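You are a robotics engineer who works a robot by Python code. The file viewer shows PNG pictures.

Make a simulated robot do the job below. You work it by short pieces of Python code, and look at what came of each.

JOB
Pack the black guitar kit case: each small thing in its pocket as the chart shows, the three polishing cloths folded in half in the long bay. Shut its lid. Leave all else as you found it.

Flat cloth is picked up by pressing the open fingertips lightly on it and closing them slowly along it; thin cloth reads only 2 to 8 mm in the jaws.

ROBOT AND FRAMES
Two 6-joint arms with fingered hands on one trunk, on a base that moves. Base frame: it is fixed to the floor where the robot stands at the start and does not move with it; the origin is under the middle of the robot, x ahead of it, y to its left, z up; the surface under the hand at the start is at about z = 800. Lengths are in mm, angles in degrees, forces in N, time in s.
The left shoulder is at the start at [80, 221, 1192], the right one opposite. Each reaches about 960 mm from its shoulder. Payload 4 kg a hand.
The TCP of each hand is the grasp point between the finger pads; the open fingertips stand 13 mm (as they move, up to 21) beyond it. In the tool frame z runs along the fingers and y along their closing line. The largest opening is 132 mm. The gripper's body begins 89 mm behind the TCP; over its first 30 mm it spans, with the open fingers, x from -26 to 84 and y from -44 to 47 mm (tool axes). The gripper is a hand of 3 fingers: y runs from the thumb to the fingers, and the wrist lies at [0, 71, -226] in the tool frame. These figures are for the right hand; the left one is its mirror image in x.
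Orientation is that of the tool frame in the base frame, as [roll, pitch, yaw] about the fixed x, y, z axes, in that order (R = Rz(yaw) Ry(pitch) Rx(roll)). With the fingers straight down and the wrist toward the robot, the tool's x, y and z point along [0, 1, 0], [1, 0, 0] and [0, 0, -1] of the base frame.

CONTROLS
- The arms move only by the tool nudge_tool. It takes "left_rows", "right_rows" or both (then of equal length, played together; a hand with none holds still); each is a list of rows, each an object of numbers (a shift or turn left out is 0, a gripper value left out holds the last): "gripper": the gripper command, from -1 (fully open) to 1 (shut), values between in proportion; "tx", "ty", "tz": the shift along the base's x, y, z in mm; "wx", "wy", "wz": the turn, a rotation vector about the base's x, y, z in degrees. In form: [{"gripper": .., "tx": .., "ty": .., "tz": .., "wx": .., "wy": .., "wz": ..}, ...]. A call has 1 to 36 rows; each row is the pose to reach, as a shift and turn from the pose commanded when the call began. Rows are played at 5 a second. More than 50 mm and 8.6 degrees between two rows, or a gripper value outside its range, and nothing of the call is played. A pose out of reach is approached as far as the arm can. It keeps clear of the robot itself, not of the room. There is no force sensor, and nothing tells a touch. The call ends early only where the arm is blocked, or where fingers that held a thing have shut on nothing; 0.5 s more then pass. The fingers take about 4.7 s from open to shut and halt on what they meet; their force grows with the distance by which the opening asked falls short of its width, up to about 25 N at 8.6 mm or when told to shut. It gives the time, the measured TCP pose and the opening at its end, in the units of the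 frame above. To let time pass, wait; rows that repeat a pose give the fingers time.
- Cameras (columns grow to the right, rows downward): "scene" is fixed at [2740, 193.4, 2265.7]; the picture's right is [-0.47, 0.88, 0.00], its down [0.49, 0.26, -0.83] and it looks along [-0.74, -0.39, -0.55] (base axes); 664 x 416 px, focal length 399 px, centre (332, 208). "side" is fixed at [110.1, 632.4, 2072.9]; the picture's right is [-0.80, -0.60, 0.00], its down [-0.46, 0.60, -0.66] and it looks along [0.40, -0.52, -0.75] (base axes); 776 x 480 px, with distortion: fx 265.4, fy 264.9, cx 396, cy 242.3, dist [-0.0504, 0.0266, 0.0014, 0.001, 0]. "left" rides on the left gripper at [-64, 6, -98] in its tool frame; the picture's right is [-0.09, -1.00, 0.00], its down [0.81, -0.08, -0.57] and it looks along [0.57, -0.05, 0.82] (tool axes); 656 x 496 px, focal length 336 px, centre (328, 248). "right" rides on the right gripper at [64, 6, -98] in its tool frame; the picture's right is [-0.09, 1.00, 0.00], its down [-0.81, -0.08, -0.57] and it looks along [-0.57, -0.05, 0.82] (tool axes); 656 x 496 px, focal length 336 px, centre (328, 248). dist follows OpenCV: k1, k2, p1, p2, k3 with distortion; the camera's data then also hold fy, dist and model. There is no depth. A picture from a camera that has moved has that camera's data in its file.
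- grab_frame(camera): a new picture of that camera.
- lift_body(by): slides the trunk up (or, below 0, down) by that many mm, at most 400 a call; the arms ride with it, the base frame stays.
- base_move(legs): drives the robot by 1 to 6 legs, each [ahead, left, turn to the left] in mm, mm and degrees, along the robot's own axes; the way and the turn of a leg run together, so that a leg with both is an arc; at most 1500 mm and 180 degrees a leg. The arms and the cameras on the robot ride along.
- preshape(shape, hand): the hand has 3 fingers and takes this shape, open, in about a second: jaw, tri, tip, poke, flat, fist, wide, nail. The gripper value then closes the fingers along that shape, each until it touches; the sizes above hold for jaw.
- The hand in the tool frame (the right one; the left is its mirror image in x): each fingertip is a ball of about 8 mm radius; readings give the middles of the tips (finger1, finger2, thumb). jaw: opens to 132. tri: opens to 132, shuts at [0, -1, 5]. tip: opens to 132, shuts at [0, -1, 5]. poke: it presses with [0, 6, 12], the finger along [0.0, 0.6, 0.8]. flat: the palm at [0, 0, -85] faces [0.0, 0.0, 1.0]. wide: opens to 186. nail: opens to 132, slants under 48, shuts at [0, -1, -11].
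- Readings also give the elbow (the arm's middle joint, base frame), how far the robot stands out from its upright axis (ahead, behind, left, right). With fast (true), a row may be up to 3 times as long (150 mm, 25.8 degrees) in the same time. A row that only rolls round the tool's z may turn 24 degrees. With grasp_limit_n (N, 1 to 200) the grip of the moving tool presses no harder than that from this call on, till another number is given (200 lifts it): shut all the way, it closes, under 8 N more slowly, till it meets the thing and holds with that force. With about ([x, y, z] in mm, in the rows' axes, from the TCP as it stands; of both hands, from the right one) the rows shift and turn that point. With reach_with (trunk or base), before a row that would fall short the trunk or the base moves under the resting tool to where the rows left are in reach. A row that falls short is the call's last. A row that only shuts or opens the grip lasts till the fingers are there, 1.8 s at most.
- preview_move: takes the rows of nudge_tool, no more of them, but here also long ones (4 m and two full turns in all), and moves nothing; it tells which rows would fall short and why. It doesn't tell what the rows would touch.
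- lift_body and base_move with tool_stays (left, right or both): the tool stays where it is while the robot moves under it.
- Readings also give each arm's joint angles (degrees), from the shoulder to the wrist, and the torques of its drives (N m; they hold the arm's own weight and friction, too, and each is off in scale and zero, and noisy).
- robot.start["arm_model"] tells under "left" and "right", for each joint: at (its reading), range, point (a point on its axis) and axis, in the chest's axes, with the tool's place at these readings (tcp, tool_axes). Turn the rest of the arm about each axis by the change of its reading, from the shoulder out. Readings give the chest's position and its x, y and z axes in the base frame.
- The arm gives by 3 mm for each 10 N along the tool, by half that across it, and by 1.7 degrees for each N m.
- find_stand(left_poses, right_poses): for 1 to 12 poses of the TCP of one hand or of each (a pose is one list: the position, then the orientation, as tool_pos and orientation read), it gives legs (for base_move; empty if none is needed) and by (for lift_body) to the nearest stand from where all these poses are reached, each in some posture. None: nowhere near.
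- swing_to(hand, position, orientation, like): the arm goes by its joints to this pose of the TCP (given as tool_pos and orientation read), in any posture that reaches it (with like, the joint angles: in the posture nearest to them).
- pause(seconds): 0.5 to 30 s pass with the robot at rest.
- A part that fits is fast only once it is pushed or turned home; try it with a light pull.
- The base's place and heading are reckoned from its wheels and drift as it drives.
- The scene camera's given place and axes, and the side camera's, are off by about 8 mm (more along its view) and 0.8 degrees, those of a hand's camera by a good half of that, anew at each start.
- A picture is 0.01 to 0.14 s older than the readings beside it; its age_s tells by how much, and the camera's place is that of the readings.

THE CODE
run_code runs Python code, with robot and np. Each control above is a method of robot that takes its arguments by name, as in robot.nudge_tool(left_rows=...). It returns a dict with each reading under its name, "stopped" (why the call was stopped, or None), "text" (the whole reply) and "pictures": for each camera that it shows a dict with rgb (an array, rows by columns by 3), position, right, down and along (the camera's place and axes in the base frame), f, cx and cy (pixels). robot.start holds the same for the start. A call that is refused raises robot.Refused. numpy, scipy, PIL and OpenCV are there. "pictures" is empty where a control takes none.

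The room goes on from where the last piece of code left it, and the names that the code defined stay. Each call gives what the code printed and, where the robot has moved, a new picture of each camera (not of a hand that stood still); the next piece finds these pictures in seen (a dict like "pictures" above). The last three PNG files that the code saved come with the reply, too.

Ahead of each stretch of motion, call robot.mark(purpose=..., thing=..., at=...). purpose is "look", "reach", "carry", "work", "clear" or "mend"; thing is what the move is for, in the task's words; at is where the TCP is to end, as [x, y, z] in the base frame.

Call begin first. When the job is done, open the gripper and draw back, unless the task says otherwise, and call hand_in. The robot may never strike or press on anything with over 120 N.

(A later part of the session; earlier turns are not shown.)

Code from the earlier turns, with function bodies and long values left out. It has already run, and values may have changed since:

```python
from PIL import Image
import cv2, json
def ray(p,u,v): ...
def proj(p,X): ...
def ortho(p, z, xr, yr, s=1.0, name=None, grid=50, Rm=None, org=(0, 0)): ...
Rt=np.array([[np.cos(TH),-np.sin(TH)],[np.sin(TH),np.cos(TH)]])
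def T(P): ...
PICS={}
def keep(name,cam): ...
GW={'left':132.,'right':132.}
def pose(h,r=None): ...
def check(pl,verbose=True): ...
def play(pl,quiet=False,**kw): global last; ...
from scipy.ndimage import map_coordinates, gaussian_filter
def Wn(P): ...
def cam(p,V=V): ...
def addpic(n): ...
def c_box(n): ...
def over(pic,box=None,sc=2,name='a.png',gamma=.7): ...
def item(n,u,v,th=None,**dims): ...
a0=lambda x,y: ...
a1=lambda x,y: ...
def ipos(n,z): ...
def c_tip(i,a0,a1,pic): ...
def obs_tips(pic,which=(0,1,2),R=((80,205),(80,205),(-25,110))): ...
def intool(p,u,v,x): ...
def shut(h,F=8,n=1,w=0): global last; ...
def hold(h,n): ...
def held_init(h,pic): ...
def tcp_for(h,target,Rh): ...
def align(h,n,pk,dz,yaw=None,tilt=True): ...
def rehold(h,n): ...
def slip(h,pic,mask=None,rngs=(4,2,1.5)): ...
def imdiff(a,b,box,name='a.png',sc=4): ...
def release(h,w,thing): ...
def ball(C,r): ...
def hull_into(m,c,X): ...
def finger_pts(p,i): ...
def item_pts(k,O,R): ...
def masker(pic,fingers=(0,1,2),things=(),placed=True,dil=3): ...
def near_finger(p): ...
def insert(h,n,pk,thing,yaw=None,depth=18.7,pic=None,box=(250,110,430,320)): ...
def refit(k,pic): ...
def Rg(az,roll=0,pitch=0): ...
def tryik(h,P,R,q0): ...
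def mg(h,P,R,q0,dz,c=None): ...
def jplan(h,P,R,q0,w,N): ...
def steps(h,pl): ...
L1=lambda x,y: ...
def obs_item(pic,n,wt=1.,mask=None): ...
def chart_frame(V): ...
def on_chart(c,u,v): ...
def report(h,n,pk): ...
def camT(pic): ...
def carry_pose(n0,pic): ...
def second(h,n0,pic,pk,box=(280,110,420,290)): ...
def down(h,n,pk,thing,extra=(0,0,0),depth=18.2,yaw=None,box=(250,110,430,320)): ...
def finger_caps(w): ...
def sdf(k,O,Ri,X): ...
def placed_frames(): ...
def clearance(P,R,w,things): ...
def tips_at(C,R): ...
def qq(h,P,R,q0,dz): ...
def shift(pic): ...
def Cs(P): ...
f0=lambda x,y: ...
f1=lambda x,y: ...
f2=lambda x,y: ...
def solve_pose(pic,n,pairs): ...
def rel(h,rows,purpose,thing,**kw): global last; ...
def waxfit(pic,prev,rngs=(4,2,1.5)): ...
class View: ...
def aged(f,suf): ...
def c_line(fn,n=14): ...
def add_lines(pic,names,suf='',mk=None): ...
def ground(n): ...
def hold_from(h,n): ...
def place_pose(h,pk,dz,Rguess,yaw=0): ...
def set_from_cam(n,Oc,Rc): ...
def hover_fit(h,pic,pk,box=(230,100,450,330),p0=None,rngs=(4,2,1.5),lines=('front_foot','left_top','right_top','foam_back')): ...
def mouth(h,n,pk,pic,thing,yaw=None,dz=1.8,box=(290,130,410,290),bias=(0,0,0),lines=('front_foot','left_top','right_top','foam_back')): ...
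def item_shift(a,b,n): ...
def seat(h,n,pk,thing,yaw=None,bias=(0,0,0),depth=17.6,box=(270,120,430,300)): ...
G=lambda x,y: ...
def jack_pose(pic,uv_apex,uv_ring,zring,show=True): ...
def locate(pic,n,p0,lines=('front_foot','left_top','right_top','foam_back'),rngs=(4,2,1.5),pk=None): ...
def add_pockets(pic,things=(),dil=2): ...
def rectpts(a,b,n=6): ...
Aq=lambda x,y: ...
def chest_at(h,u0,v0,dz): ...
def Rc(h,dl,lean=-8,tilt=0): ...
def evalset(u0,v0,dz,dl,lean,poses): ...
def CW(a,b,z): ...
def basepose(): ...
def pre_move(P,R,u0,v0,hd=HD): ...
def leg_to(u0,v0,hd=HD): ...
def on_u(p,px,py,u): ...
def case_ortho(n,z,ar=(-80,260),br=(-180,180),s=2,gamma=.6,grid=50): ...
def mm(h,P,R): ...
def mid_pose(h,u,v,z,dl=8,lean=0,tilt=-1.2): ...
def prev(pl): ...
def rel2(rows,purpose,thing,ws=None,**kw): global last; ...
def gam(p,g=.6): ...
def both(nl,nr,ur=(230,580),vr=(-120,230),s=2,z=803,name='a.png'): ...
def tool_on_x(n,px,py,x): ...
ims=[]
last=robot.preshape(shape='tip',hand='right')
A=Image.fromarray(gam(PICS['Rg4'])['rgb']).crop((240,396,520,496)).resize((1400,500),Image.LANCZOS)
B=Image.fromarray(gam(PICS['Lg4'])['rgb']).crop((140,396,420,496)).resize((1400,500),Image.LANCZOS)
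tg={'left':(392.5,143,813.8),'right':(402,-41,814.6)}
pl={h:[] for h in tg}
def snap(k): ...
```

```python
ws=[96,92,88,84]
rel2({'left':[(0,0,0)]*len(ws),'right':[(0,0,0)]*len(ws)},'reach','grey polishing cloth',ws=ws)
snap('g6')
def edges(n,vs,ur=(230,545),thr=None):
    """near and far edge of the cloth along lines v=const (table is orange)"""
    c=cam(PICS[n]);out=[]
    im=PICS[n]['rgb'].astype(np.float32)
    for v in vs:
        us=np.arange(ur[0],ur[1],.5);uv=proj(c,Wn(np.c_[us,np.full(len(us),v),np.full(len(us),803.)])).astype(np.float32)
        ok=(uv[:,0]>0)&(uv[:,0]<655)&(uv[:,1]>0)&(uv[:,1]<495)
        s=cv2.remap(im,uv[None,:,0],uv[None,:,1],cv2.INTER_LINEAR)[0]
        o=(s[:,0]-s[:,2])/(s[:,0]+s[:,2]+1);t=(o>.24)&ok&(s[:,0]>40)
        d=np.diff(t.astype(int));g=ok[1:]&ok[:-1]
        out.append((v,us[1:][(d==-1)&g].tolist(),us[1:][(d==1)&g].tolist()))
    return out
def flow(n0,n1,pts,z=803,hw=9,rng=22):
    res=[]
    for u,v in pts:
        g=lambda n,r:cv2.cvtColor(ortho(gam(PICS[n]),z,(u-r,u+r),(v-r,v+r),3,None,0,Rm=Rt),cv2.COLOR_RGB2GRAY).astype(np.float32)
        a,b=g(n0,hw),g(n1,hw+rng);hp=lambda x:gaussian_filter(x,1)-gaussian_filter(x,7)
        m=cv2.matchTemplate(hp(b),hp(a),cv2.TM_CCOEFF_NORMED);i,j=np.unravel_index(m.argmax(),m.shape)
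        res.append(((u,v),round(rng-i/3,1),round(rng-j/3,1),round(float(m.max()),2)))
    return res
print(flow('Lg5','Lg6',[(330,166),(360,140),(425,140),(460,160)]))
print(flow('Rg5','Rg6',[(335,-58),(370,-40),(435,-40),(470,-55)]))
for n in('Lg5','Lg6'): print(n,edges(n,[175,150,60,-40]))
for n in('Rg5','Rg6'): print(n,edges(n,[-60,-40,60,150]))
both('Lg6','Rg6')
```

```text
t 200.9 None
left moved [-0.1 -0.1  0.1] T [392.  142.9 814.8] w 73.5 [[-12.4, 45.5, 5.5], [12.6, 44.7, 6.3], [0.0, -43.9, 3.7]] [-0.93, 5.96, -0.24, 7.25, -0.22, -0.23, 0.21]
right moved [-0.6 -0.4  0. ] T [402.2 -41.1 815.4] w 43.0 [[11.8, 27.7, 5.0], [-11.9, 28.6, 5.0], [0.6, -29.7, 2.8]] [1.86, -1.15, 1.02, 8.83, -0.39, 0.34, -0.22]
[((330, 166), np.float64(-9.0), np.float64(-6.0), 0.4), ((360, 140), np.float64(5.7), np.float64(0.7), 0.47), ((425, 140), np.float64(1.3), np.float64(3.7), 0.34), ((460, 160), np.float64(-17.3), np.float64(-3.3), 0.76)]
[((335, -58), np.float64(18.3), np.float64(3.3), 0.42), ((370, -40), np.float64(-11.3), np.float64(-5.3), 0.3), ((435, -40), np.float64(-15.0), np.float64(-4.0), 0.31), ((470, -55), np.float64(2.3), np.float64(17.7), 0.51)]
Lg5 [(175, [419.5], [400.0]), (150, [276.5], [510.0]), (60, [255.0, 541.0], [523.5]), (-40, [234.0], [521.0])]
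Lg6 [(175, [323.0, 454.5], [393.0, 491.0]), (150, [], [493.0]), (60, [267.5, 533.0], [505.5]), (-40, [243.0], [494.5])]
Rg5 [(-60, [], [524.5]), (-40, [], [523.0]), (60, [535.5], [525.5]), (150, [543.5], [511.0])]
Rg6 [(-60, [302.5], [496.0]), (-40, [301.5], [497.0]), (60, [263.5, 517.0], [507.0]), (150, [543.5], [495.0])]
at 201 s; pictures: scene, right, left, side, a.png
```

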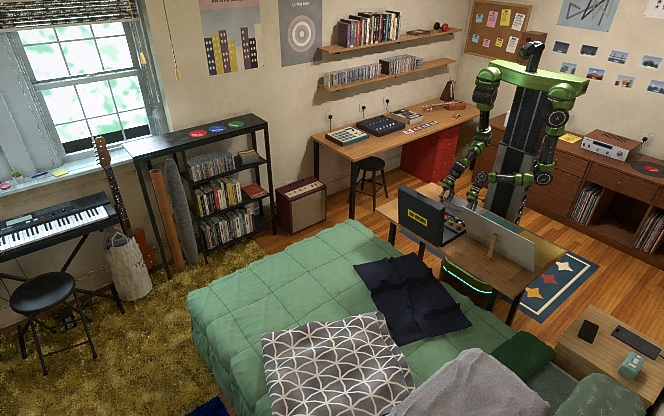

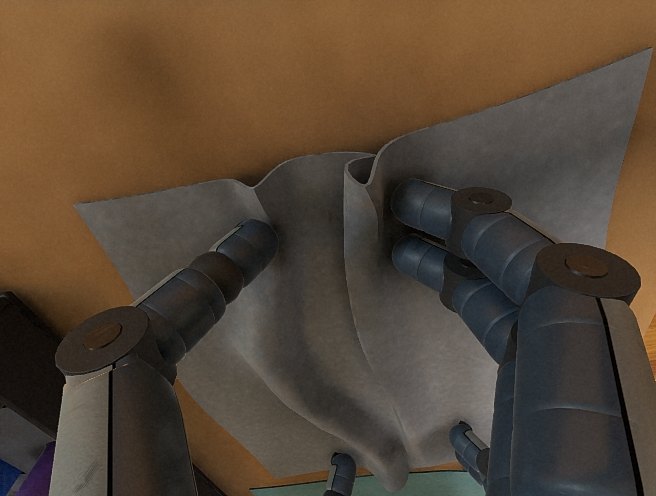

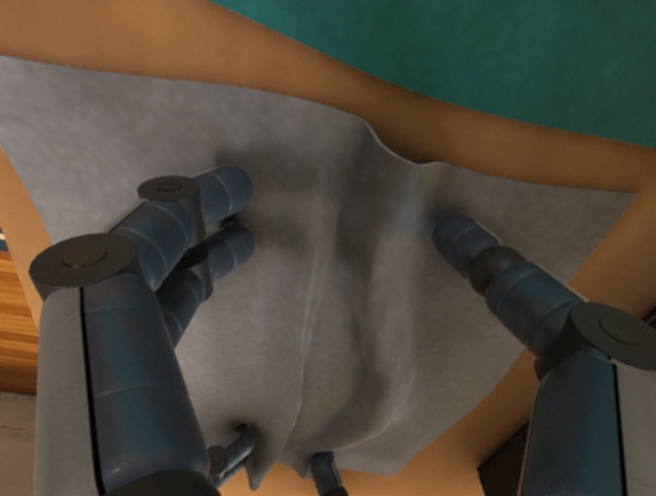

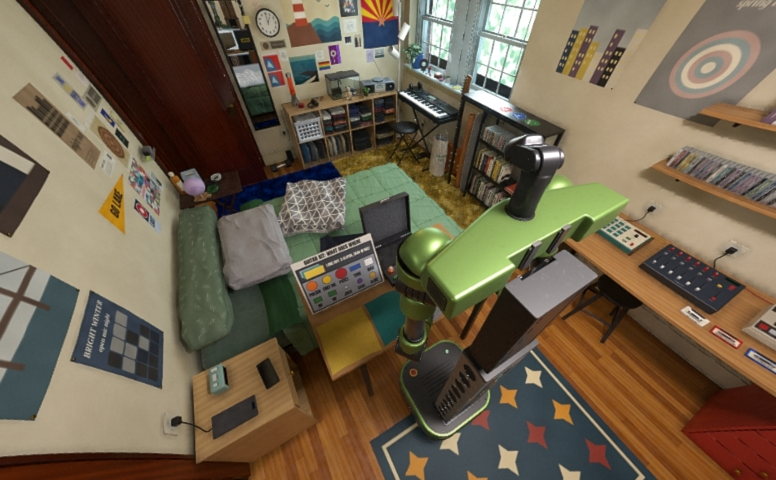

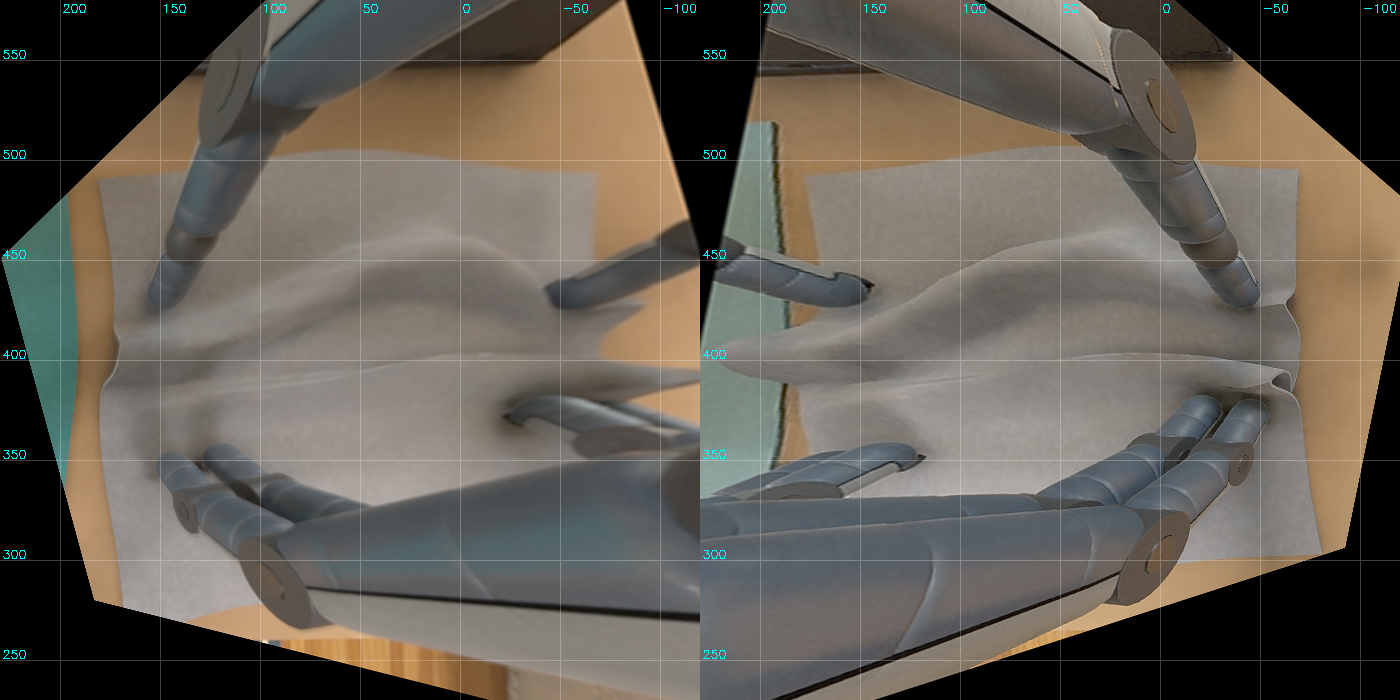

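```python
def tips_world(n):
    p=PICS[n];return p['tips']@p['R'].T+p['tcp']
def tip_overlay(view,src,box,sc):
    c=cam(PICS[view]);im=np.array(Image.fromarray(gam(PICS[view])['rgb']).crop(box).resize((int((box[2]-box[0])*sc),int((box[3]-box[1])*sc)),Image.LANCZOS))
    for X in tips_world(src):
        d=X-c['position'];d/=np.linalg.norm(d);e1=np.cross(d,[0,0,1]);e1/=np.linalg.norm(e1);e2=np.cross(d,e1)
        t=np.linspace(0,2*np.pi,40)[:,None];uv=(proj(c,X+8*(np.cos(t)*e1+np.sin(t)*e2))+.5-box[:2])*sc
        for a in uv: cv2.circle(im,(int(a[0]),int(a[1])),1,(255,0,0),-1)
    return im
print(np.array([T(x) for x in tips_world('Lg5')]),np.array([T(x) for x in tips_world('Lg6')]),np.array([T(x) for x in tips_world('Rg6')]),sep='\n')
Image.fromarray(np.vstack([tip_overlay('Rg5','Lg5',(295,406,515,496),6.5),tip_overlay('Rg6','Lg6',(295,406,515,496),6.5)])).save('a.png')
Image.fromarray(np.vstack([tip_overlay('Lg5','Rg5',(175,406,395,496),6.5),tip_overlay('Lg6','Rg6',(175,406,395,496),6.5)])).save('b.png')
```

```text
[[332.5 144.7 810.1]
 [337.1 121.  809.7]
 [449.6 153.3 809.6]]
[[345.  147.3 809.7]
 [350.  122.8 808.8]
 [435.2 150.4 810.7]]
[[373.3 -49.8 810.6]
 [375.  -26.2 810.7]
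 [431.6 -44.8 812.3]]
at 201 s; pictures: a.png, b.png
```

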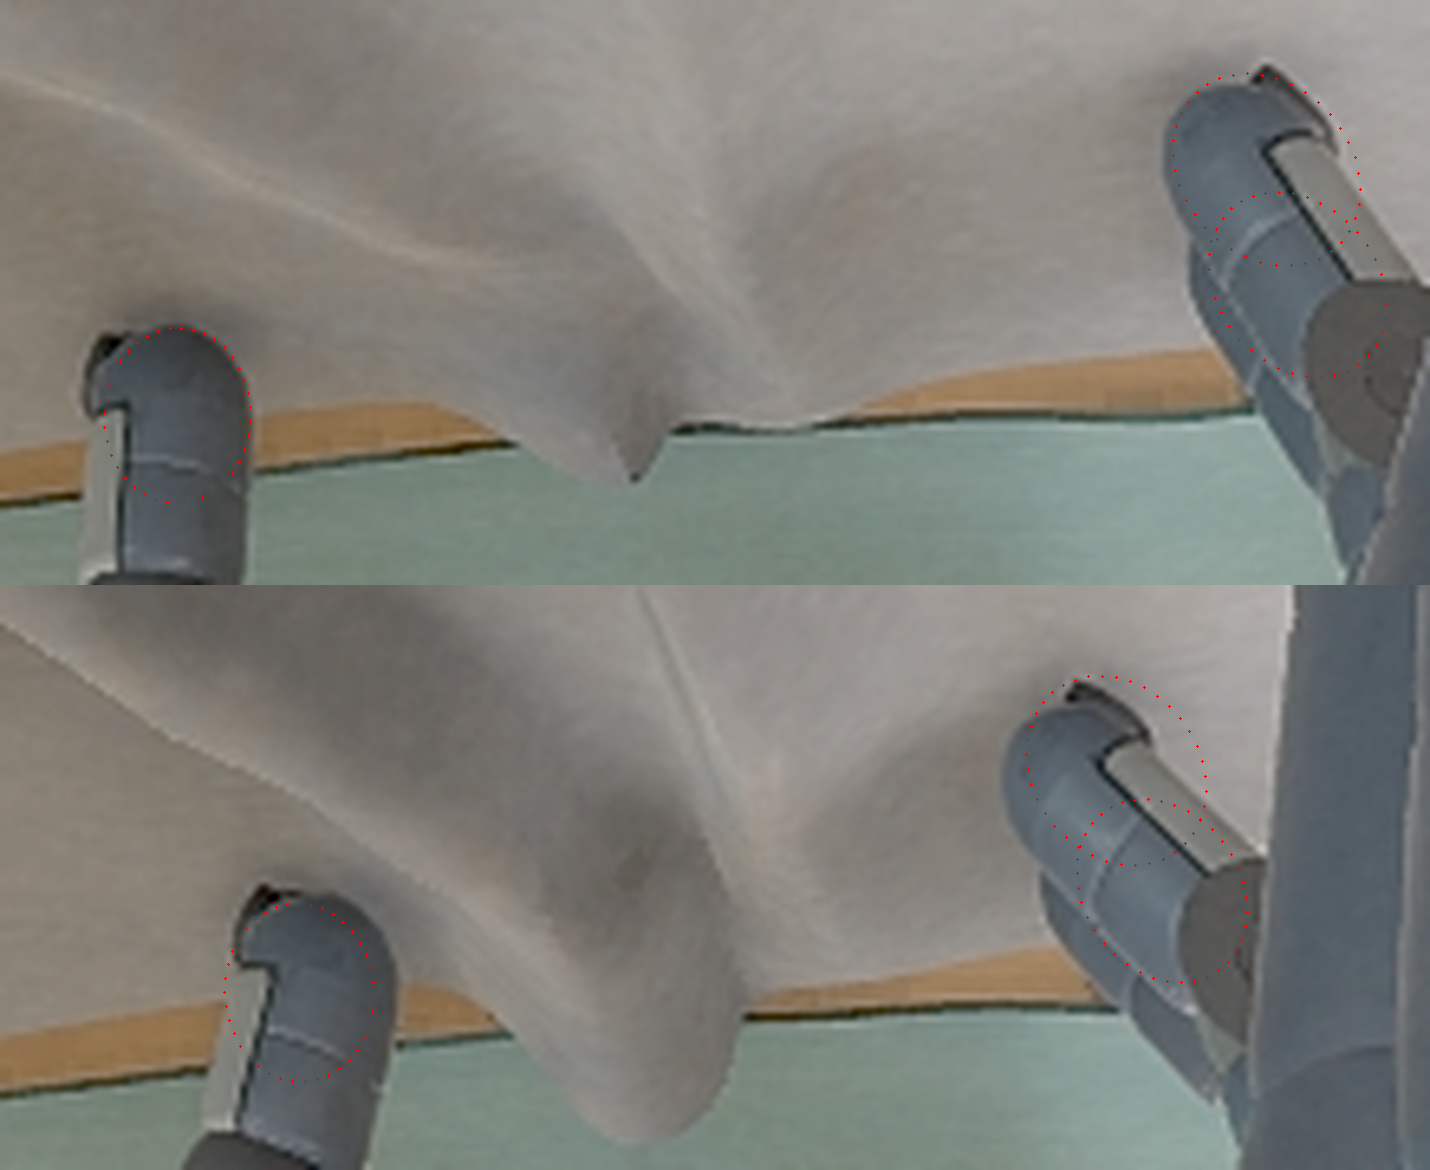

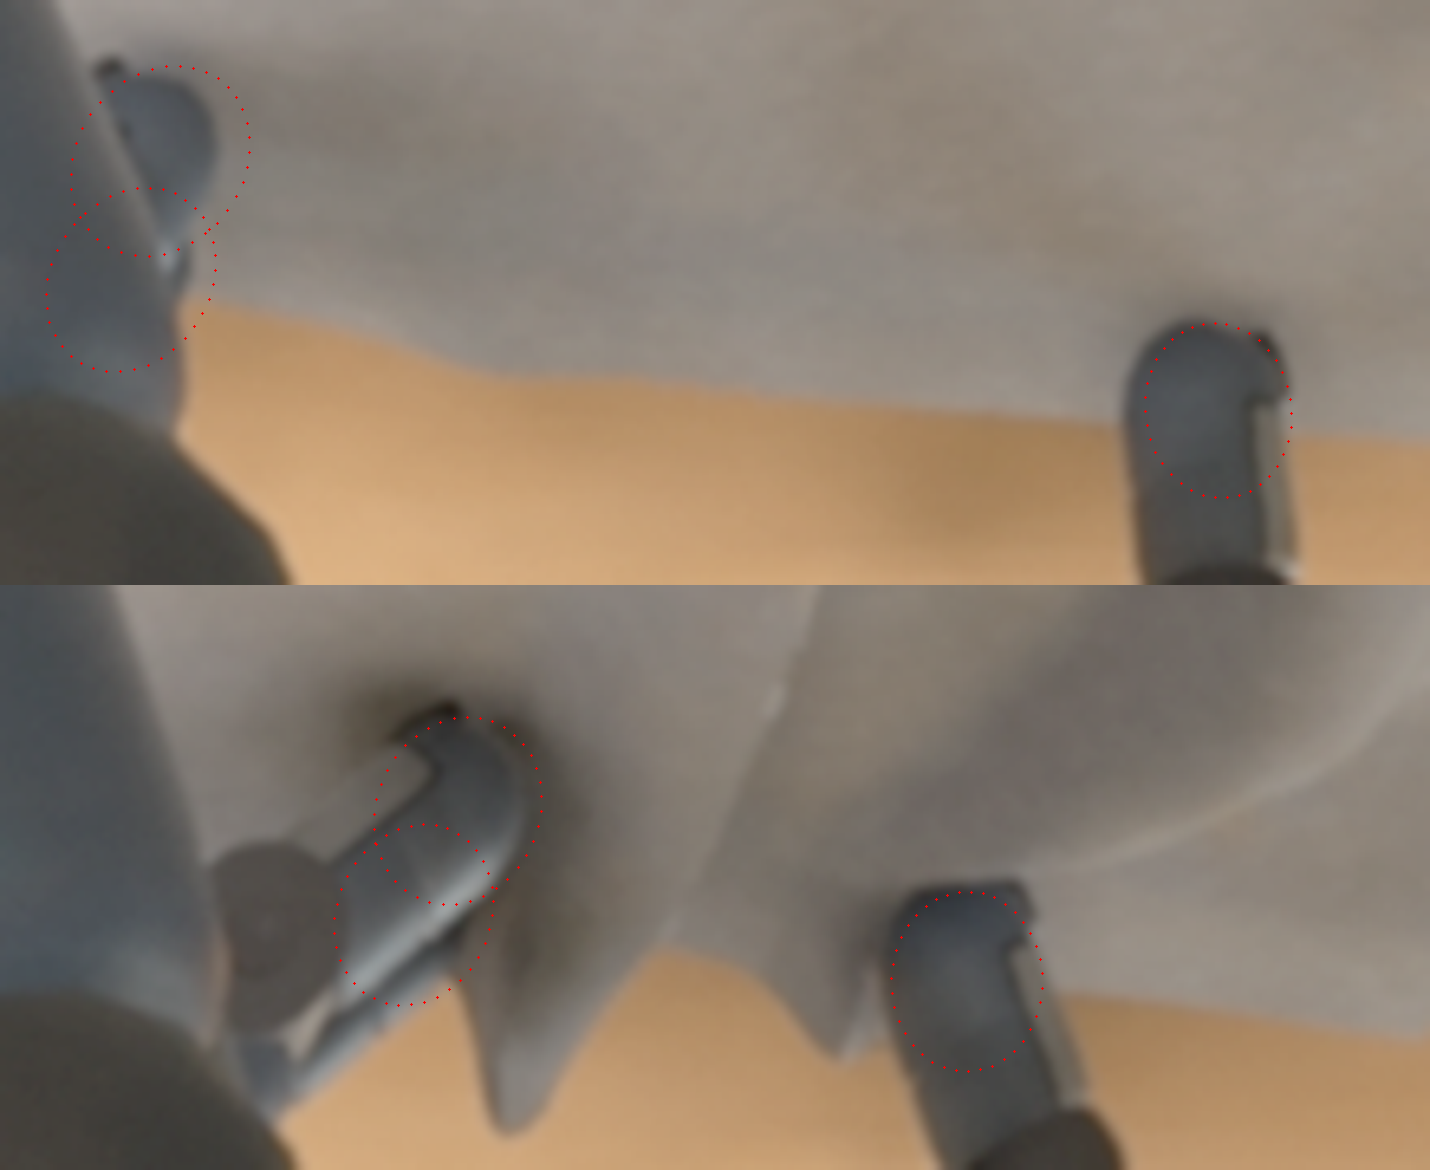

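```python
snap('g7')
print(np.abs(PICS['Lg7']['rgb'].astype(int)-PICS['Lg6']['rgb']).mean(),np.abs(PICS['Rg7']['rgb'].astype(int)-PICS['Rg6']['rgb']).mean())
for n in('Lg7',): print(n,edges(n,[175,160,150,140,130,120,60,-40]))
for n in('Rg7',): print(n,edges(n,[-60,-40,60,150]))
both('Lg7','Rg7')
print('L tips',tool_on_x('Lg7',233,188,-12),tool_on_x('Lg7',455,237,0))
```

```text
2.827616869918699 1.074800640899554
Lg7 [(175, [323.5, 455.0], [393.0, 491.0]), (160, [], [492.0]), (150, [], [493.0]), (140, [], [494.5]), (130, [272.5, 542.0], [527.0]), (120, [275.0], []), (60, [268.0, 532.5], [505.5]), (-40, [243.5], [495.0])]
Rg7 [(-60, [302.5], [496.0]), (-40, [301.5], [497.0]), (60, [263.5, 517.0], [507.0]), (150, [543.5], [495.0])]
L tips [-12.   41.7   5.4] [  0.  -40.    4.4]
at 201 s; pictures: a.png
```

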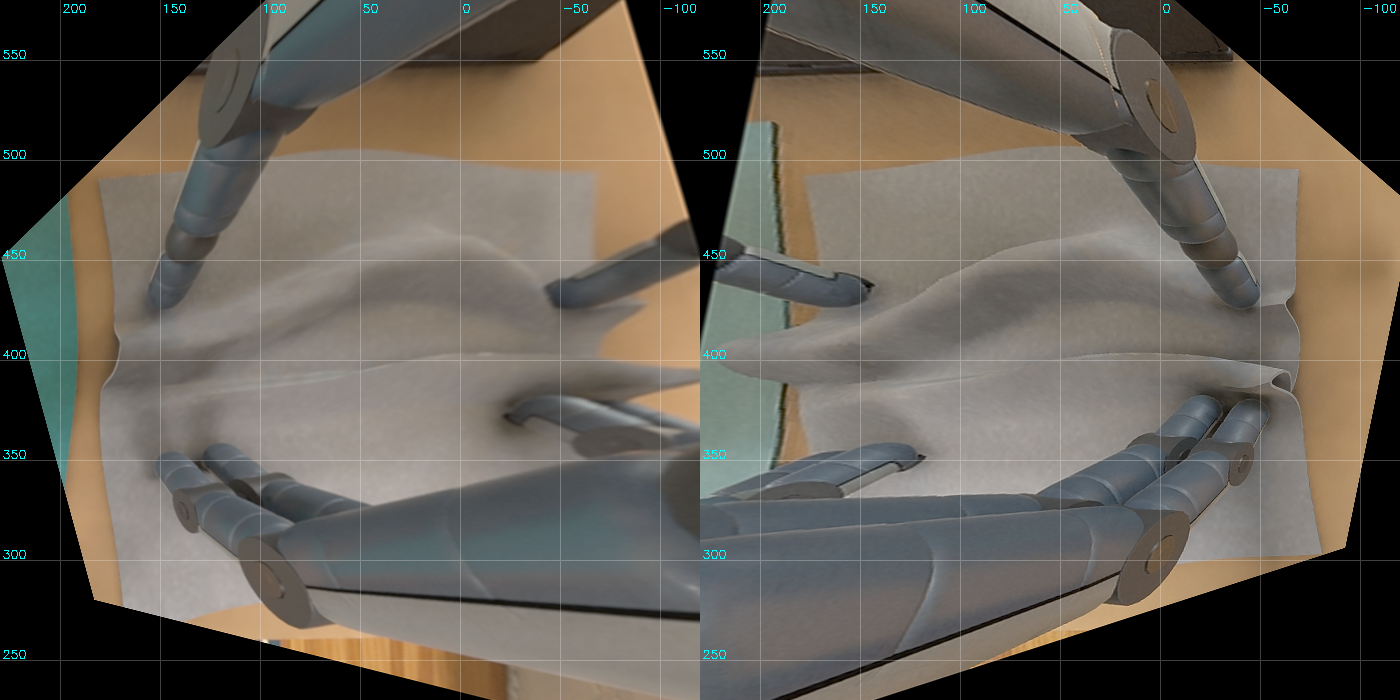

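```python
h='left';P0,R0=pose(h)
P1,R1=mid_pose(h,380,141,813.6,tilt=.6)
pl={h:[(P0+[0,0,4.5],R0,78),(P1+[0,0,5],R1,82),(P1+[0,0,3],R1,82),(P1+[0,0,1],R1,82),(P1,R1,82)]}
robot.mark(purpose='mend',thing='grey polishing cloth',at=P1.round(1).tolist())
play(pl,grasp_limit_n=200)
for h in('left','right'): print(h,T(pose(h)[0]),last[h+'_gripper_width'],last[h+'_fingertips'],last[h+'_joint torques'])
snap('g8');both('Lg8','Rg8')
Image.fromarray(np.vstack([tip_overlay('Rg8','Lg8',(295,406,515,496),6.5),tip_overlay('Lg8','Rg8',(175,406,395,496),6.5)])).save('b.png')
```

```text
t 202.6 stopped: None
  left T [380.3 141.2 814.7] miss [0.3 0.1 1.1] [-0.   0.3 -0.1] w 80.5 q [ -58.  -13.    0.   97.  -39.  -70. -105.]
left [380.3 141.2 814.7] 80.5 [[-11.7, 49.5, 4.4], [12.0, 49.3, 5.2], [-0.3, -49.5, 4.6]] [-1.1, 5.56, -0.38, 6.19, 0.19, -0.02, 0.48]
right [401.9 -40.9 815.7] 41.0 [[12.5, 27.4, 5.1], [-11.5, 27.2, 5.2], [0.7, -29.6, 3.2]] [2.05, -0.23, 0.99, 7.49, -0.01, 0.39, -0.11]
at 203 s; pictures: scene, left, side, a.png, b.png
```

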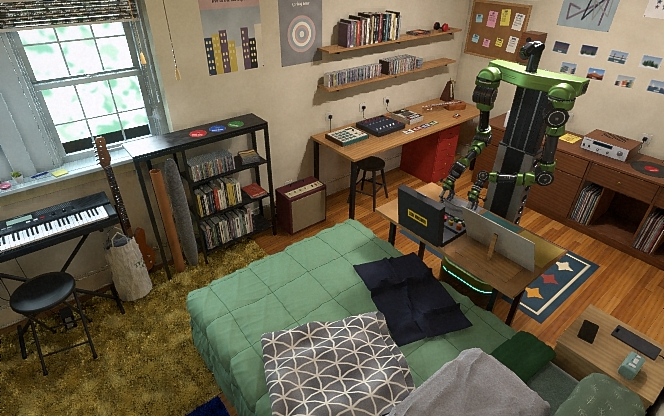

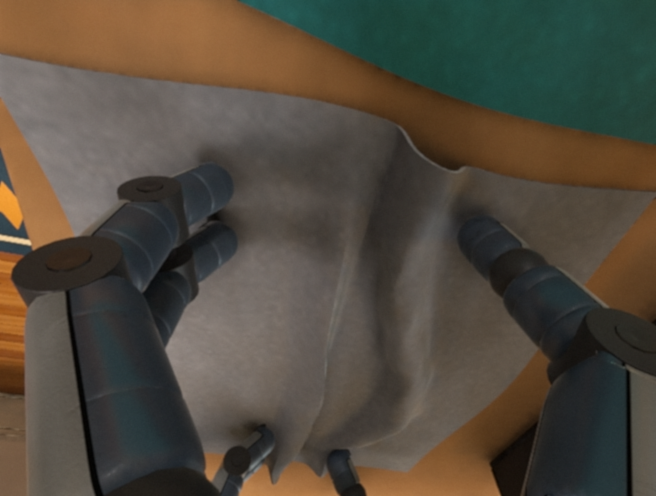

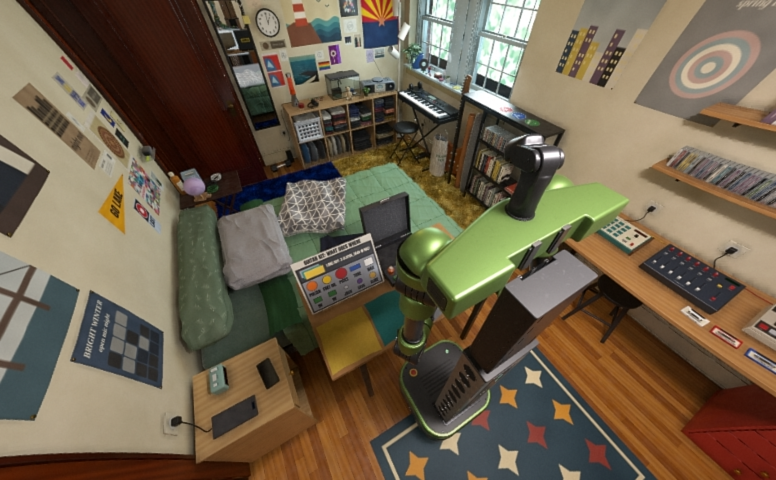

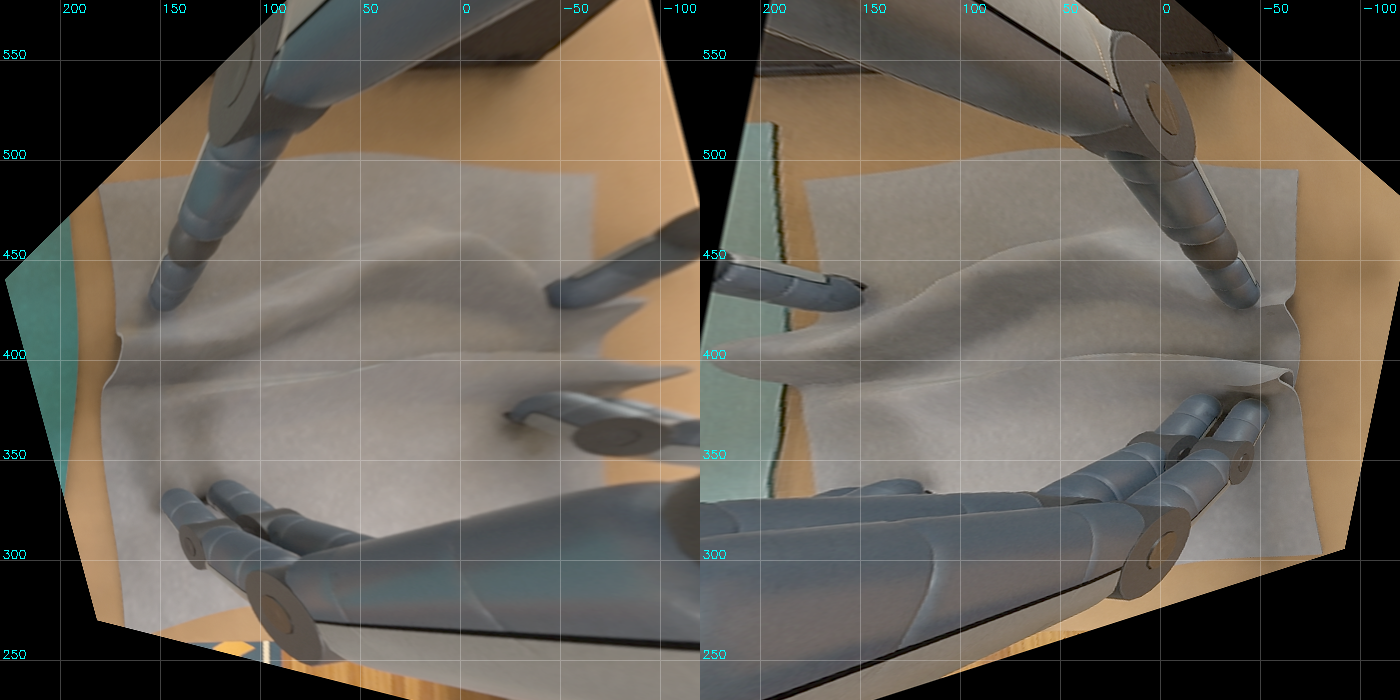

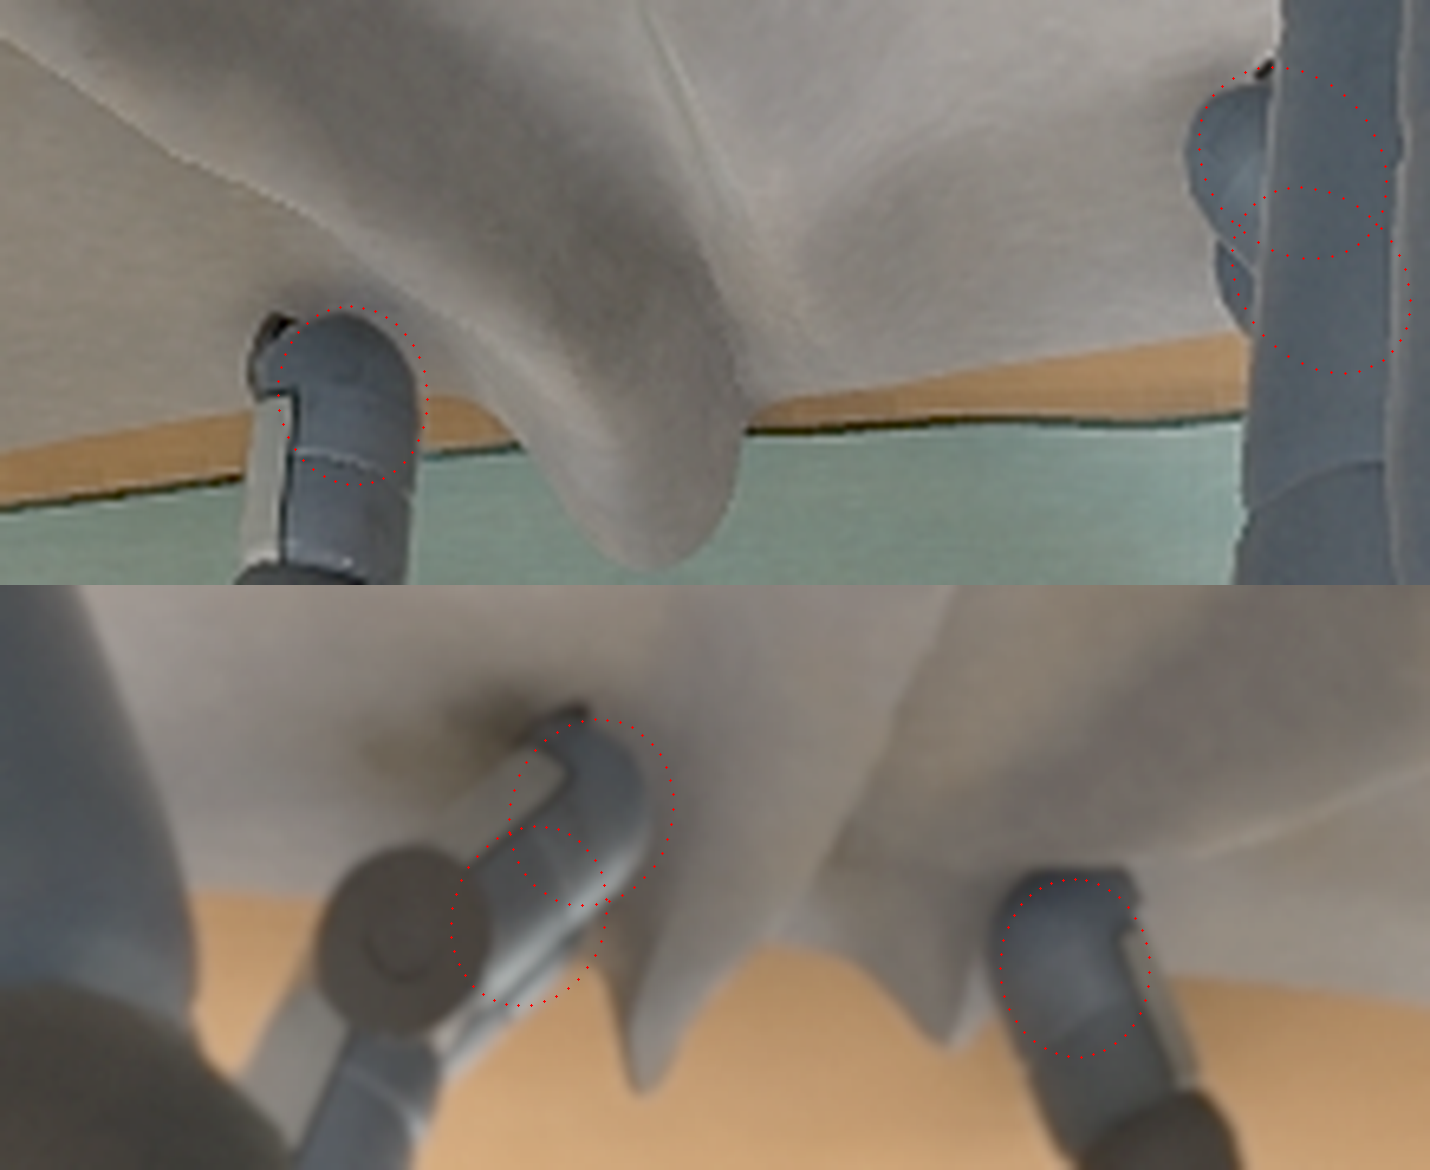

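```python
ws=[77,72,67,62,57,52]
rel2({'left':[(0,0,0)]*len(ws)},'reach','grey polishing cloth',ws=ws)
snap('g9');both('Lg9','Rg9')
print(edges('Lg9',[175,160,150,140,130,120,60,-40]));print(edges('Rg9',[-60,-40,60,150]))
```

```text
t 205.4 None
left moved [-0.8 -0.8 -0.3] T [379.4 140.4 814.4] w 40.8 [[-12.0, 28.0, 3.7], [11.7, 30.3, 4.9], [0.2, -26.7, 3.1]] [-0.3, 5.06, -0.4, 6.47, -0.69, 0.0, 0.25]
[(175, [281.0, 453.5], [394.5, 485.0]), (160, [284.5], [486.5]), (150, [287.0], [487.5]), (140, [289.0], [489.0]), (130, [291.0], [259.5, 490.5]), (120, [259.0, 292.0, 542.0], [259.5, 527.0]), (60, [271.0, 507.0], [502.5]), (-40, [246.0], [494.5])]
[(-60, [302.0], [496.0]), (-40, [303.0], [496.0]), (60, [266.0, 515.5], [504.0]), (150, [543.5], [489.0])]
at 206 s; pictures: scene, left, side, a.png
```

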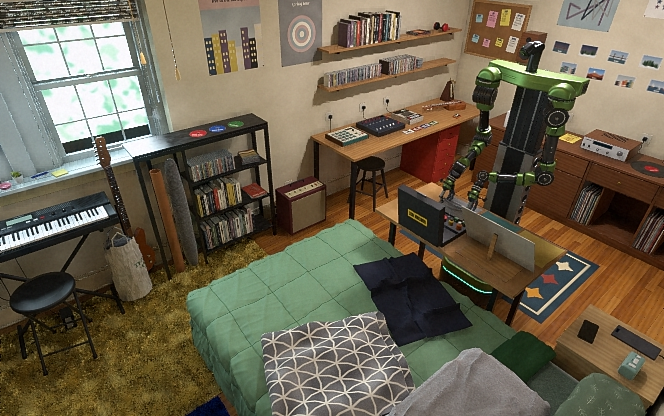

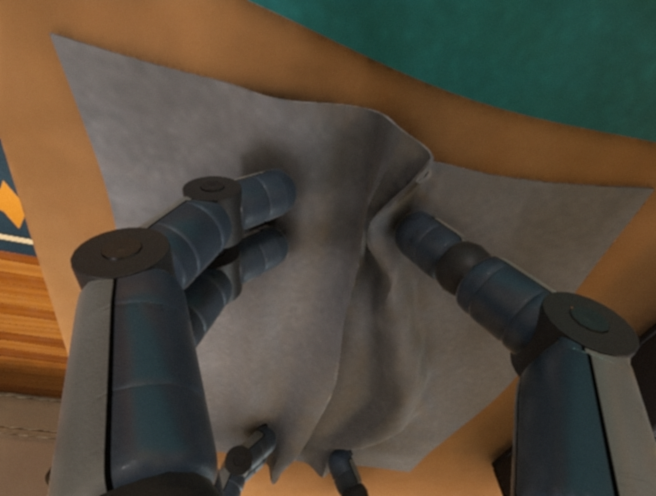

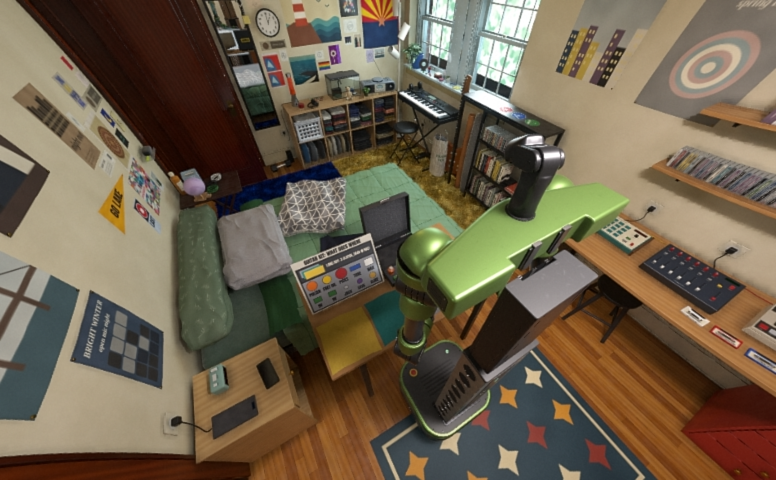

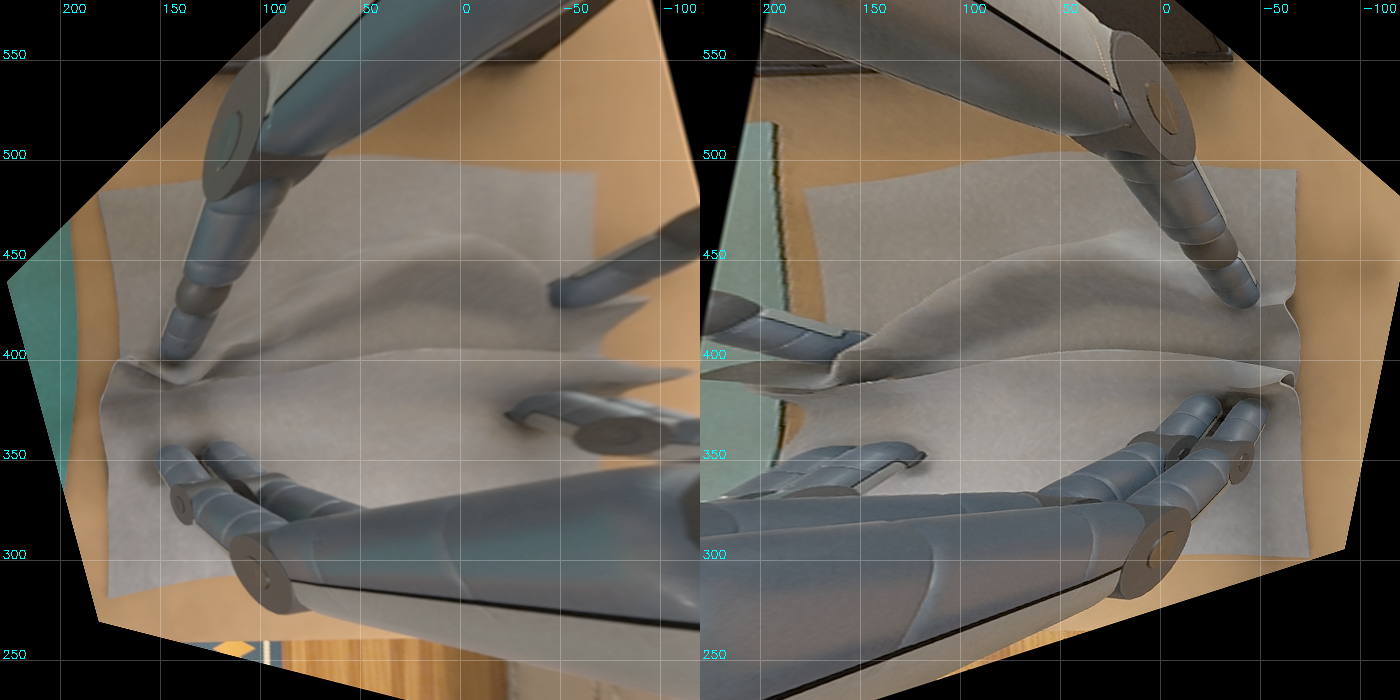

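```python
ws=[38,34,30]
rel2({'left':[(2.5,0,1.2),(5,0,2.2),(7,0,2.4)],'right':[(-1,0,0),(-2,0,0),(-3,0,0)]},'reach','grey polishing cloth',ws=ws)
snap('g10');both('Lg10','Rg10')
print(edges('Lg10',[160,140,130]));print(edges('Rg10',[-60,-40,60,150]))
```

```text
t 206.7 None
left moved [7.5 0.8 1. ] T [386.9 141.2 815.4] w 17.2 [[-12.2, 12.9, 2.5], [12.3, 12.0, 3.6], [-0.6, -10.9, 0.6]] [-1.04, 6.32, -0.22, 7.34, -0.31, -0.15, 0.31]
right moved [-2.4  0.4 -1.1] T [399.4 -40.5 814.6] w 17.0 [[12.5, 11.2, 4.4], [-11.8, 11.9, 2.9], [-0.7, -12.7, 1.4]] [2.07, -0.05, 1.3, 8.6, -0.62, 0.34, -0.21]
[(160, [310.5], [480.0]), (140, [314.0], [482.0]), (130, [315.5, 542.0], [484.0])]
[(-60, [317.5], [475.0]), (-40, [319.5], [477.5]), (60, [282.0, 495.5, 523.0], [493.0, 522.5]), (150, [237.5, 531.5], [482.0])]
at 207 s; pictures: scene, right, left, side, a.png
```

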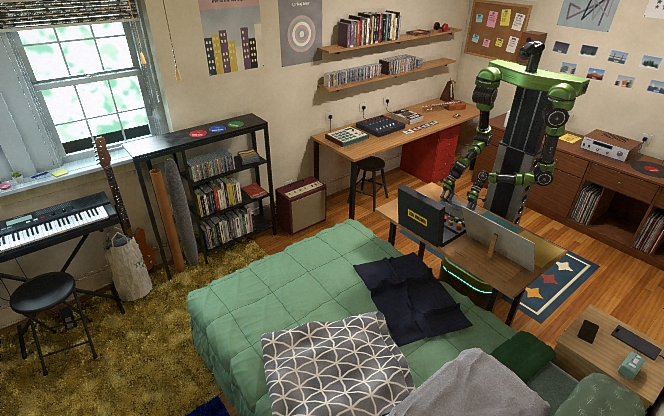

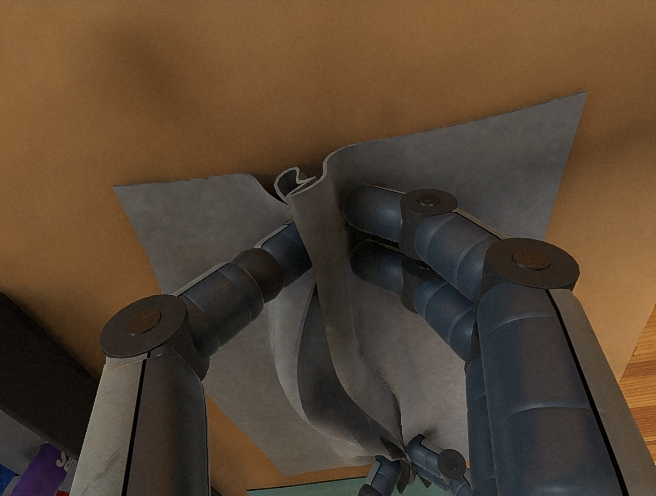

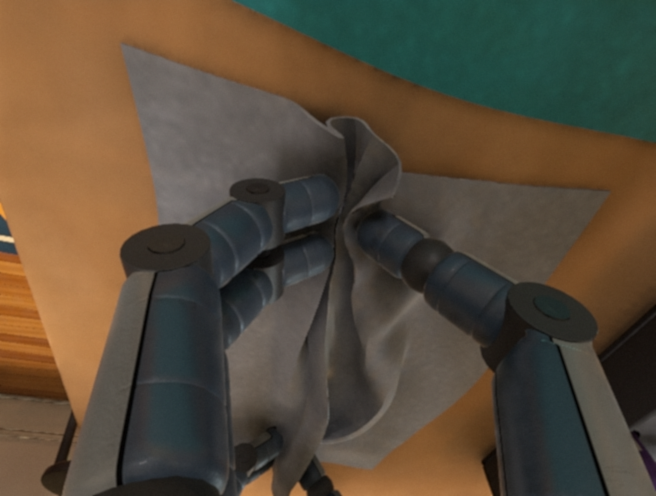

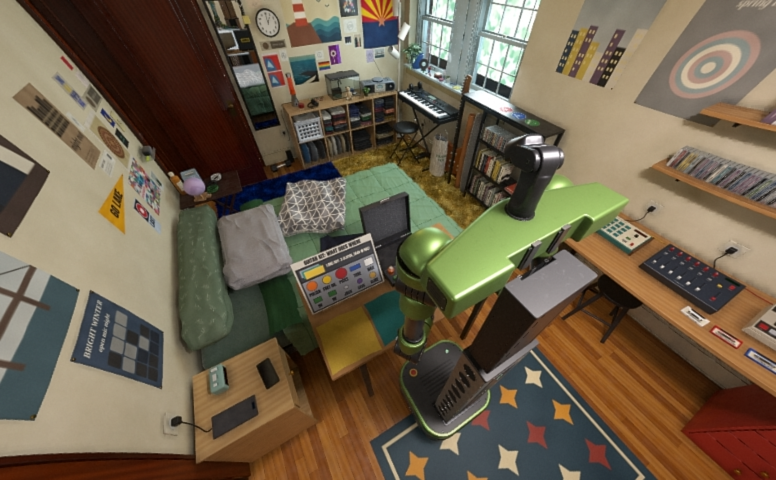

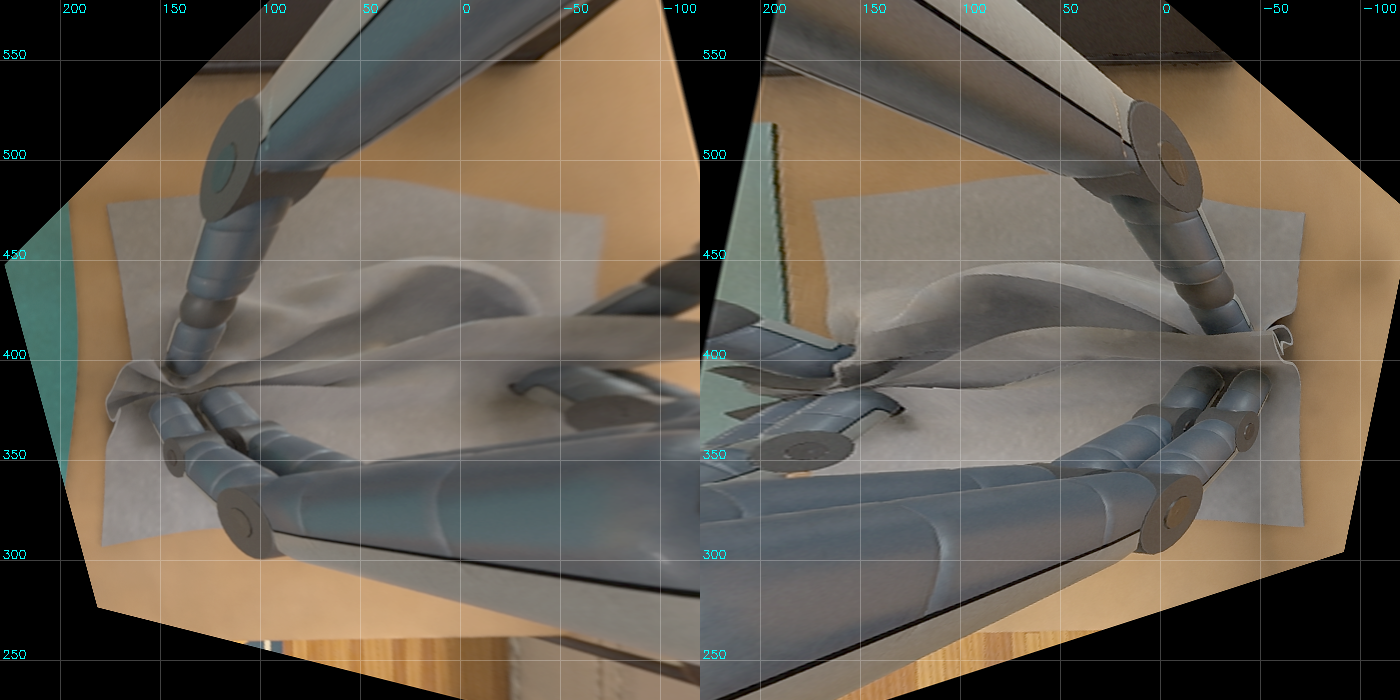

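```python
tg={'left':(387,141,814.1,0.1,96),'right':(399.5,-41,814.8,-.5,104)}
pl={h:[] for h in tg}
for h,(u,v,z,t,w1) in tg.items():
    P1,R1=mid_pose(h,u,v,z,tilt=t)
    for w in np.linspace(22,w1,15): pl[h].append((P1,R1,w))
robot.mark(purpose='mend',thing='grey polishing cloth',at=pl['right'][-1][0].round(1).tolist())
play(pl)
for h in('left','right'): print(h,last[h+'_fingertips'],last[h+'_joint torques'])
snap('g11');both('Lg11','Rg11')
print(edges('Lg11',[160,140,130]));print(edges('Rg11',[-60,-40,60,150]))
```

```text
t 212.6 stopped: None
  left T [387.  140.6 814.9] miss [-0.2 -0.4  0.8] [-0.2 -0.1 -0.1] w 91.0 q [ -56.  -12.    0.   97.  -39.  -69. -106.]
  right T [400.  -41.3 815.6] miss [ 0.3 -0.5  0.8] [-0.4 -0.   0. ] w 101.8 q [ -11.  -30.    0.  110.  -19.  -42. -152.]
left [[-12.6, 54.9, 5.8], [12.2, 54.7, 6.0], [-0.2, -50.6, 4.9]] [-0.87, 5.37, -0.39, 7.24, -0.48, -0.13, 0.21]
right [[11.8, 55.0, 5.4], [-11.8, 55.0, 6.0], [0.3, -59.5, 4.5]] [1.95, -1.9, 1.18, 7.75, -0.37, -0.12, -0.22]
[(160, [279.5], [496.5]), (140, [283.0], [494.5]), (130, [284.5, 542.0], [508.0])]
[(-60, [], [497.5]), (-40, [294.0, 321.0, 324.5], [320.5, 322.0, 496.0]), (60, [529.0], [503.0]), (150, [543.0], [497.0])]
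at 213 s; pictures: scene, right, left, side, a.png
```

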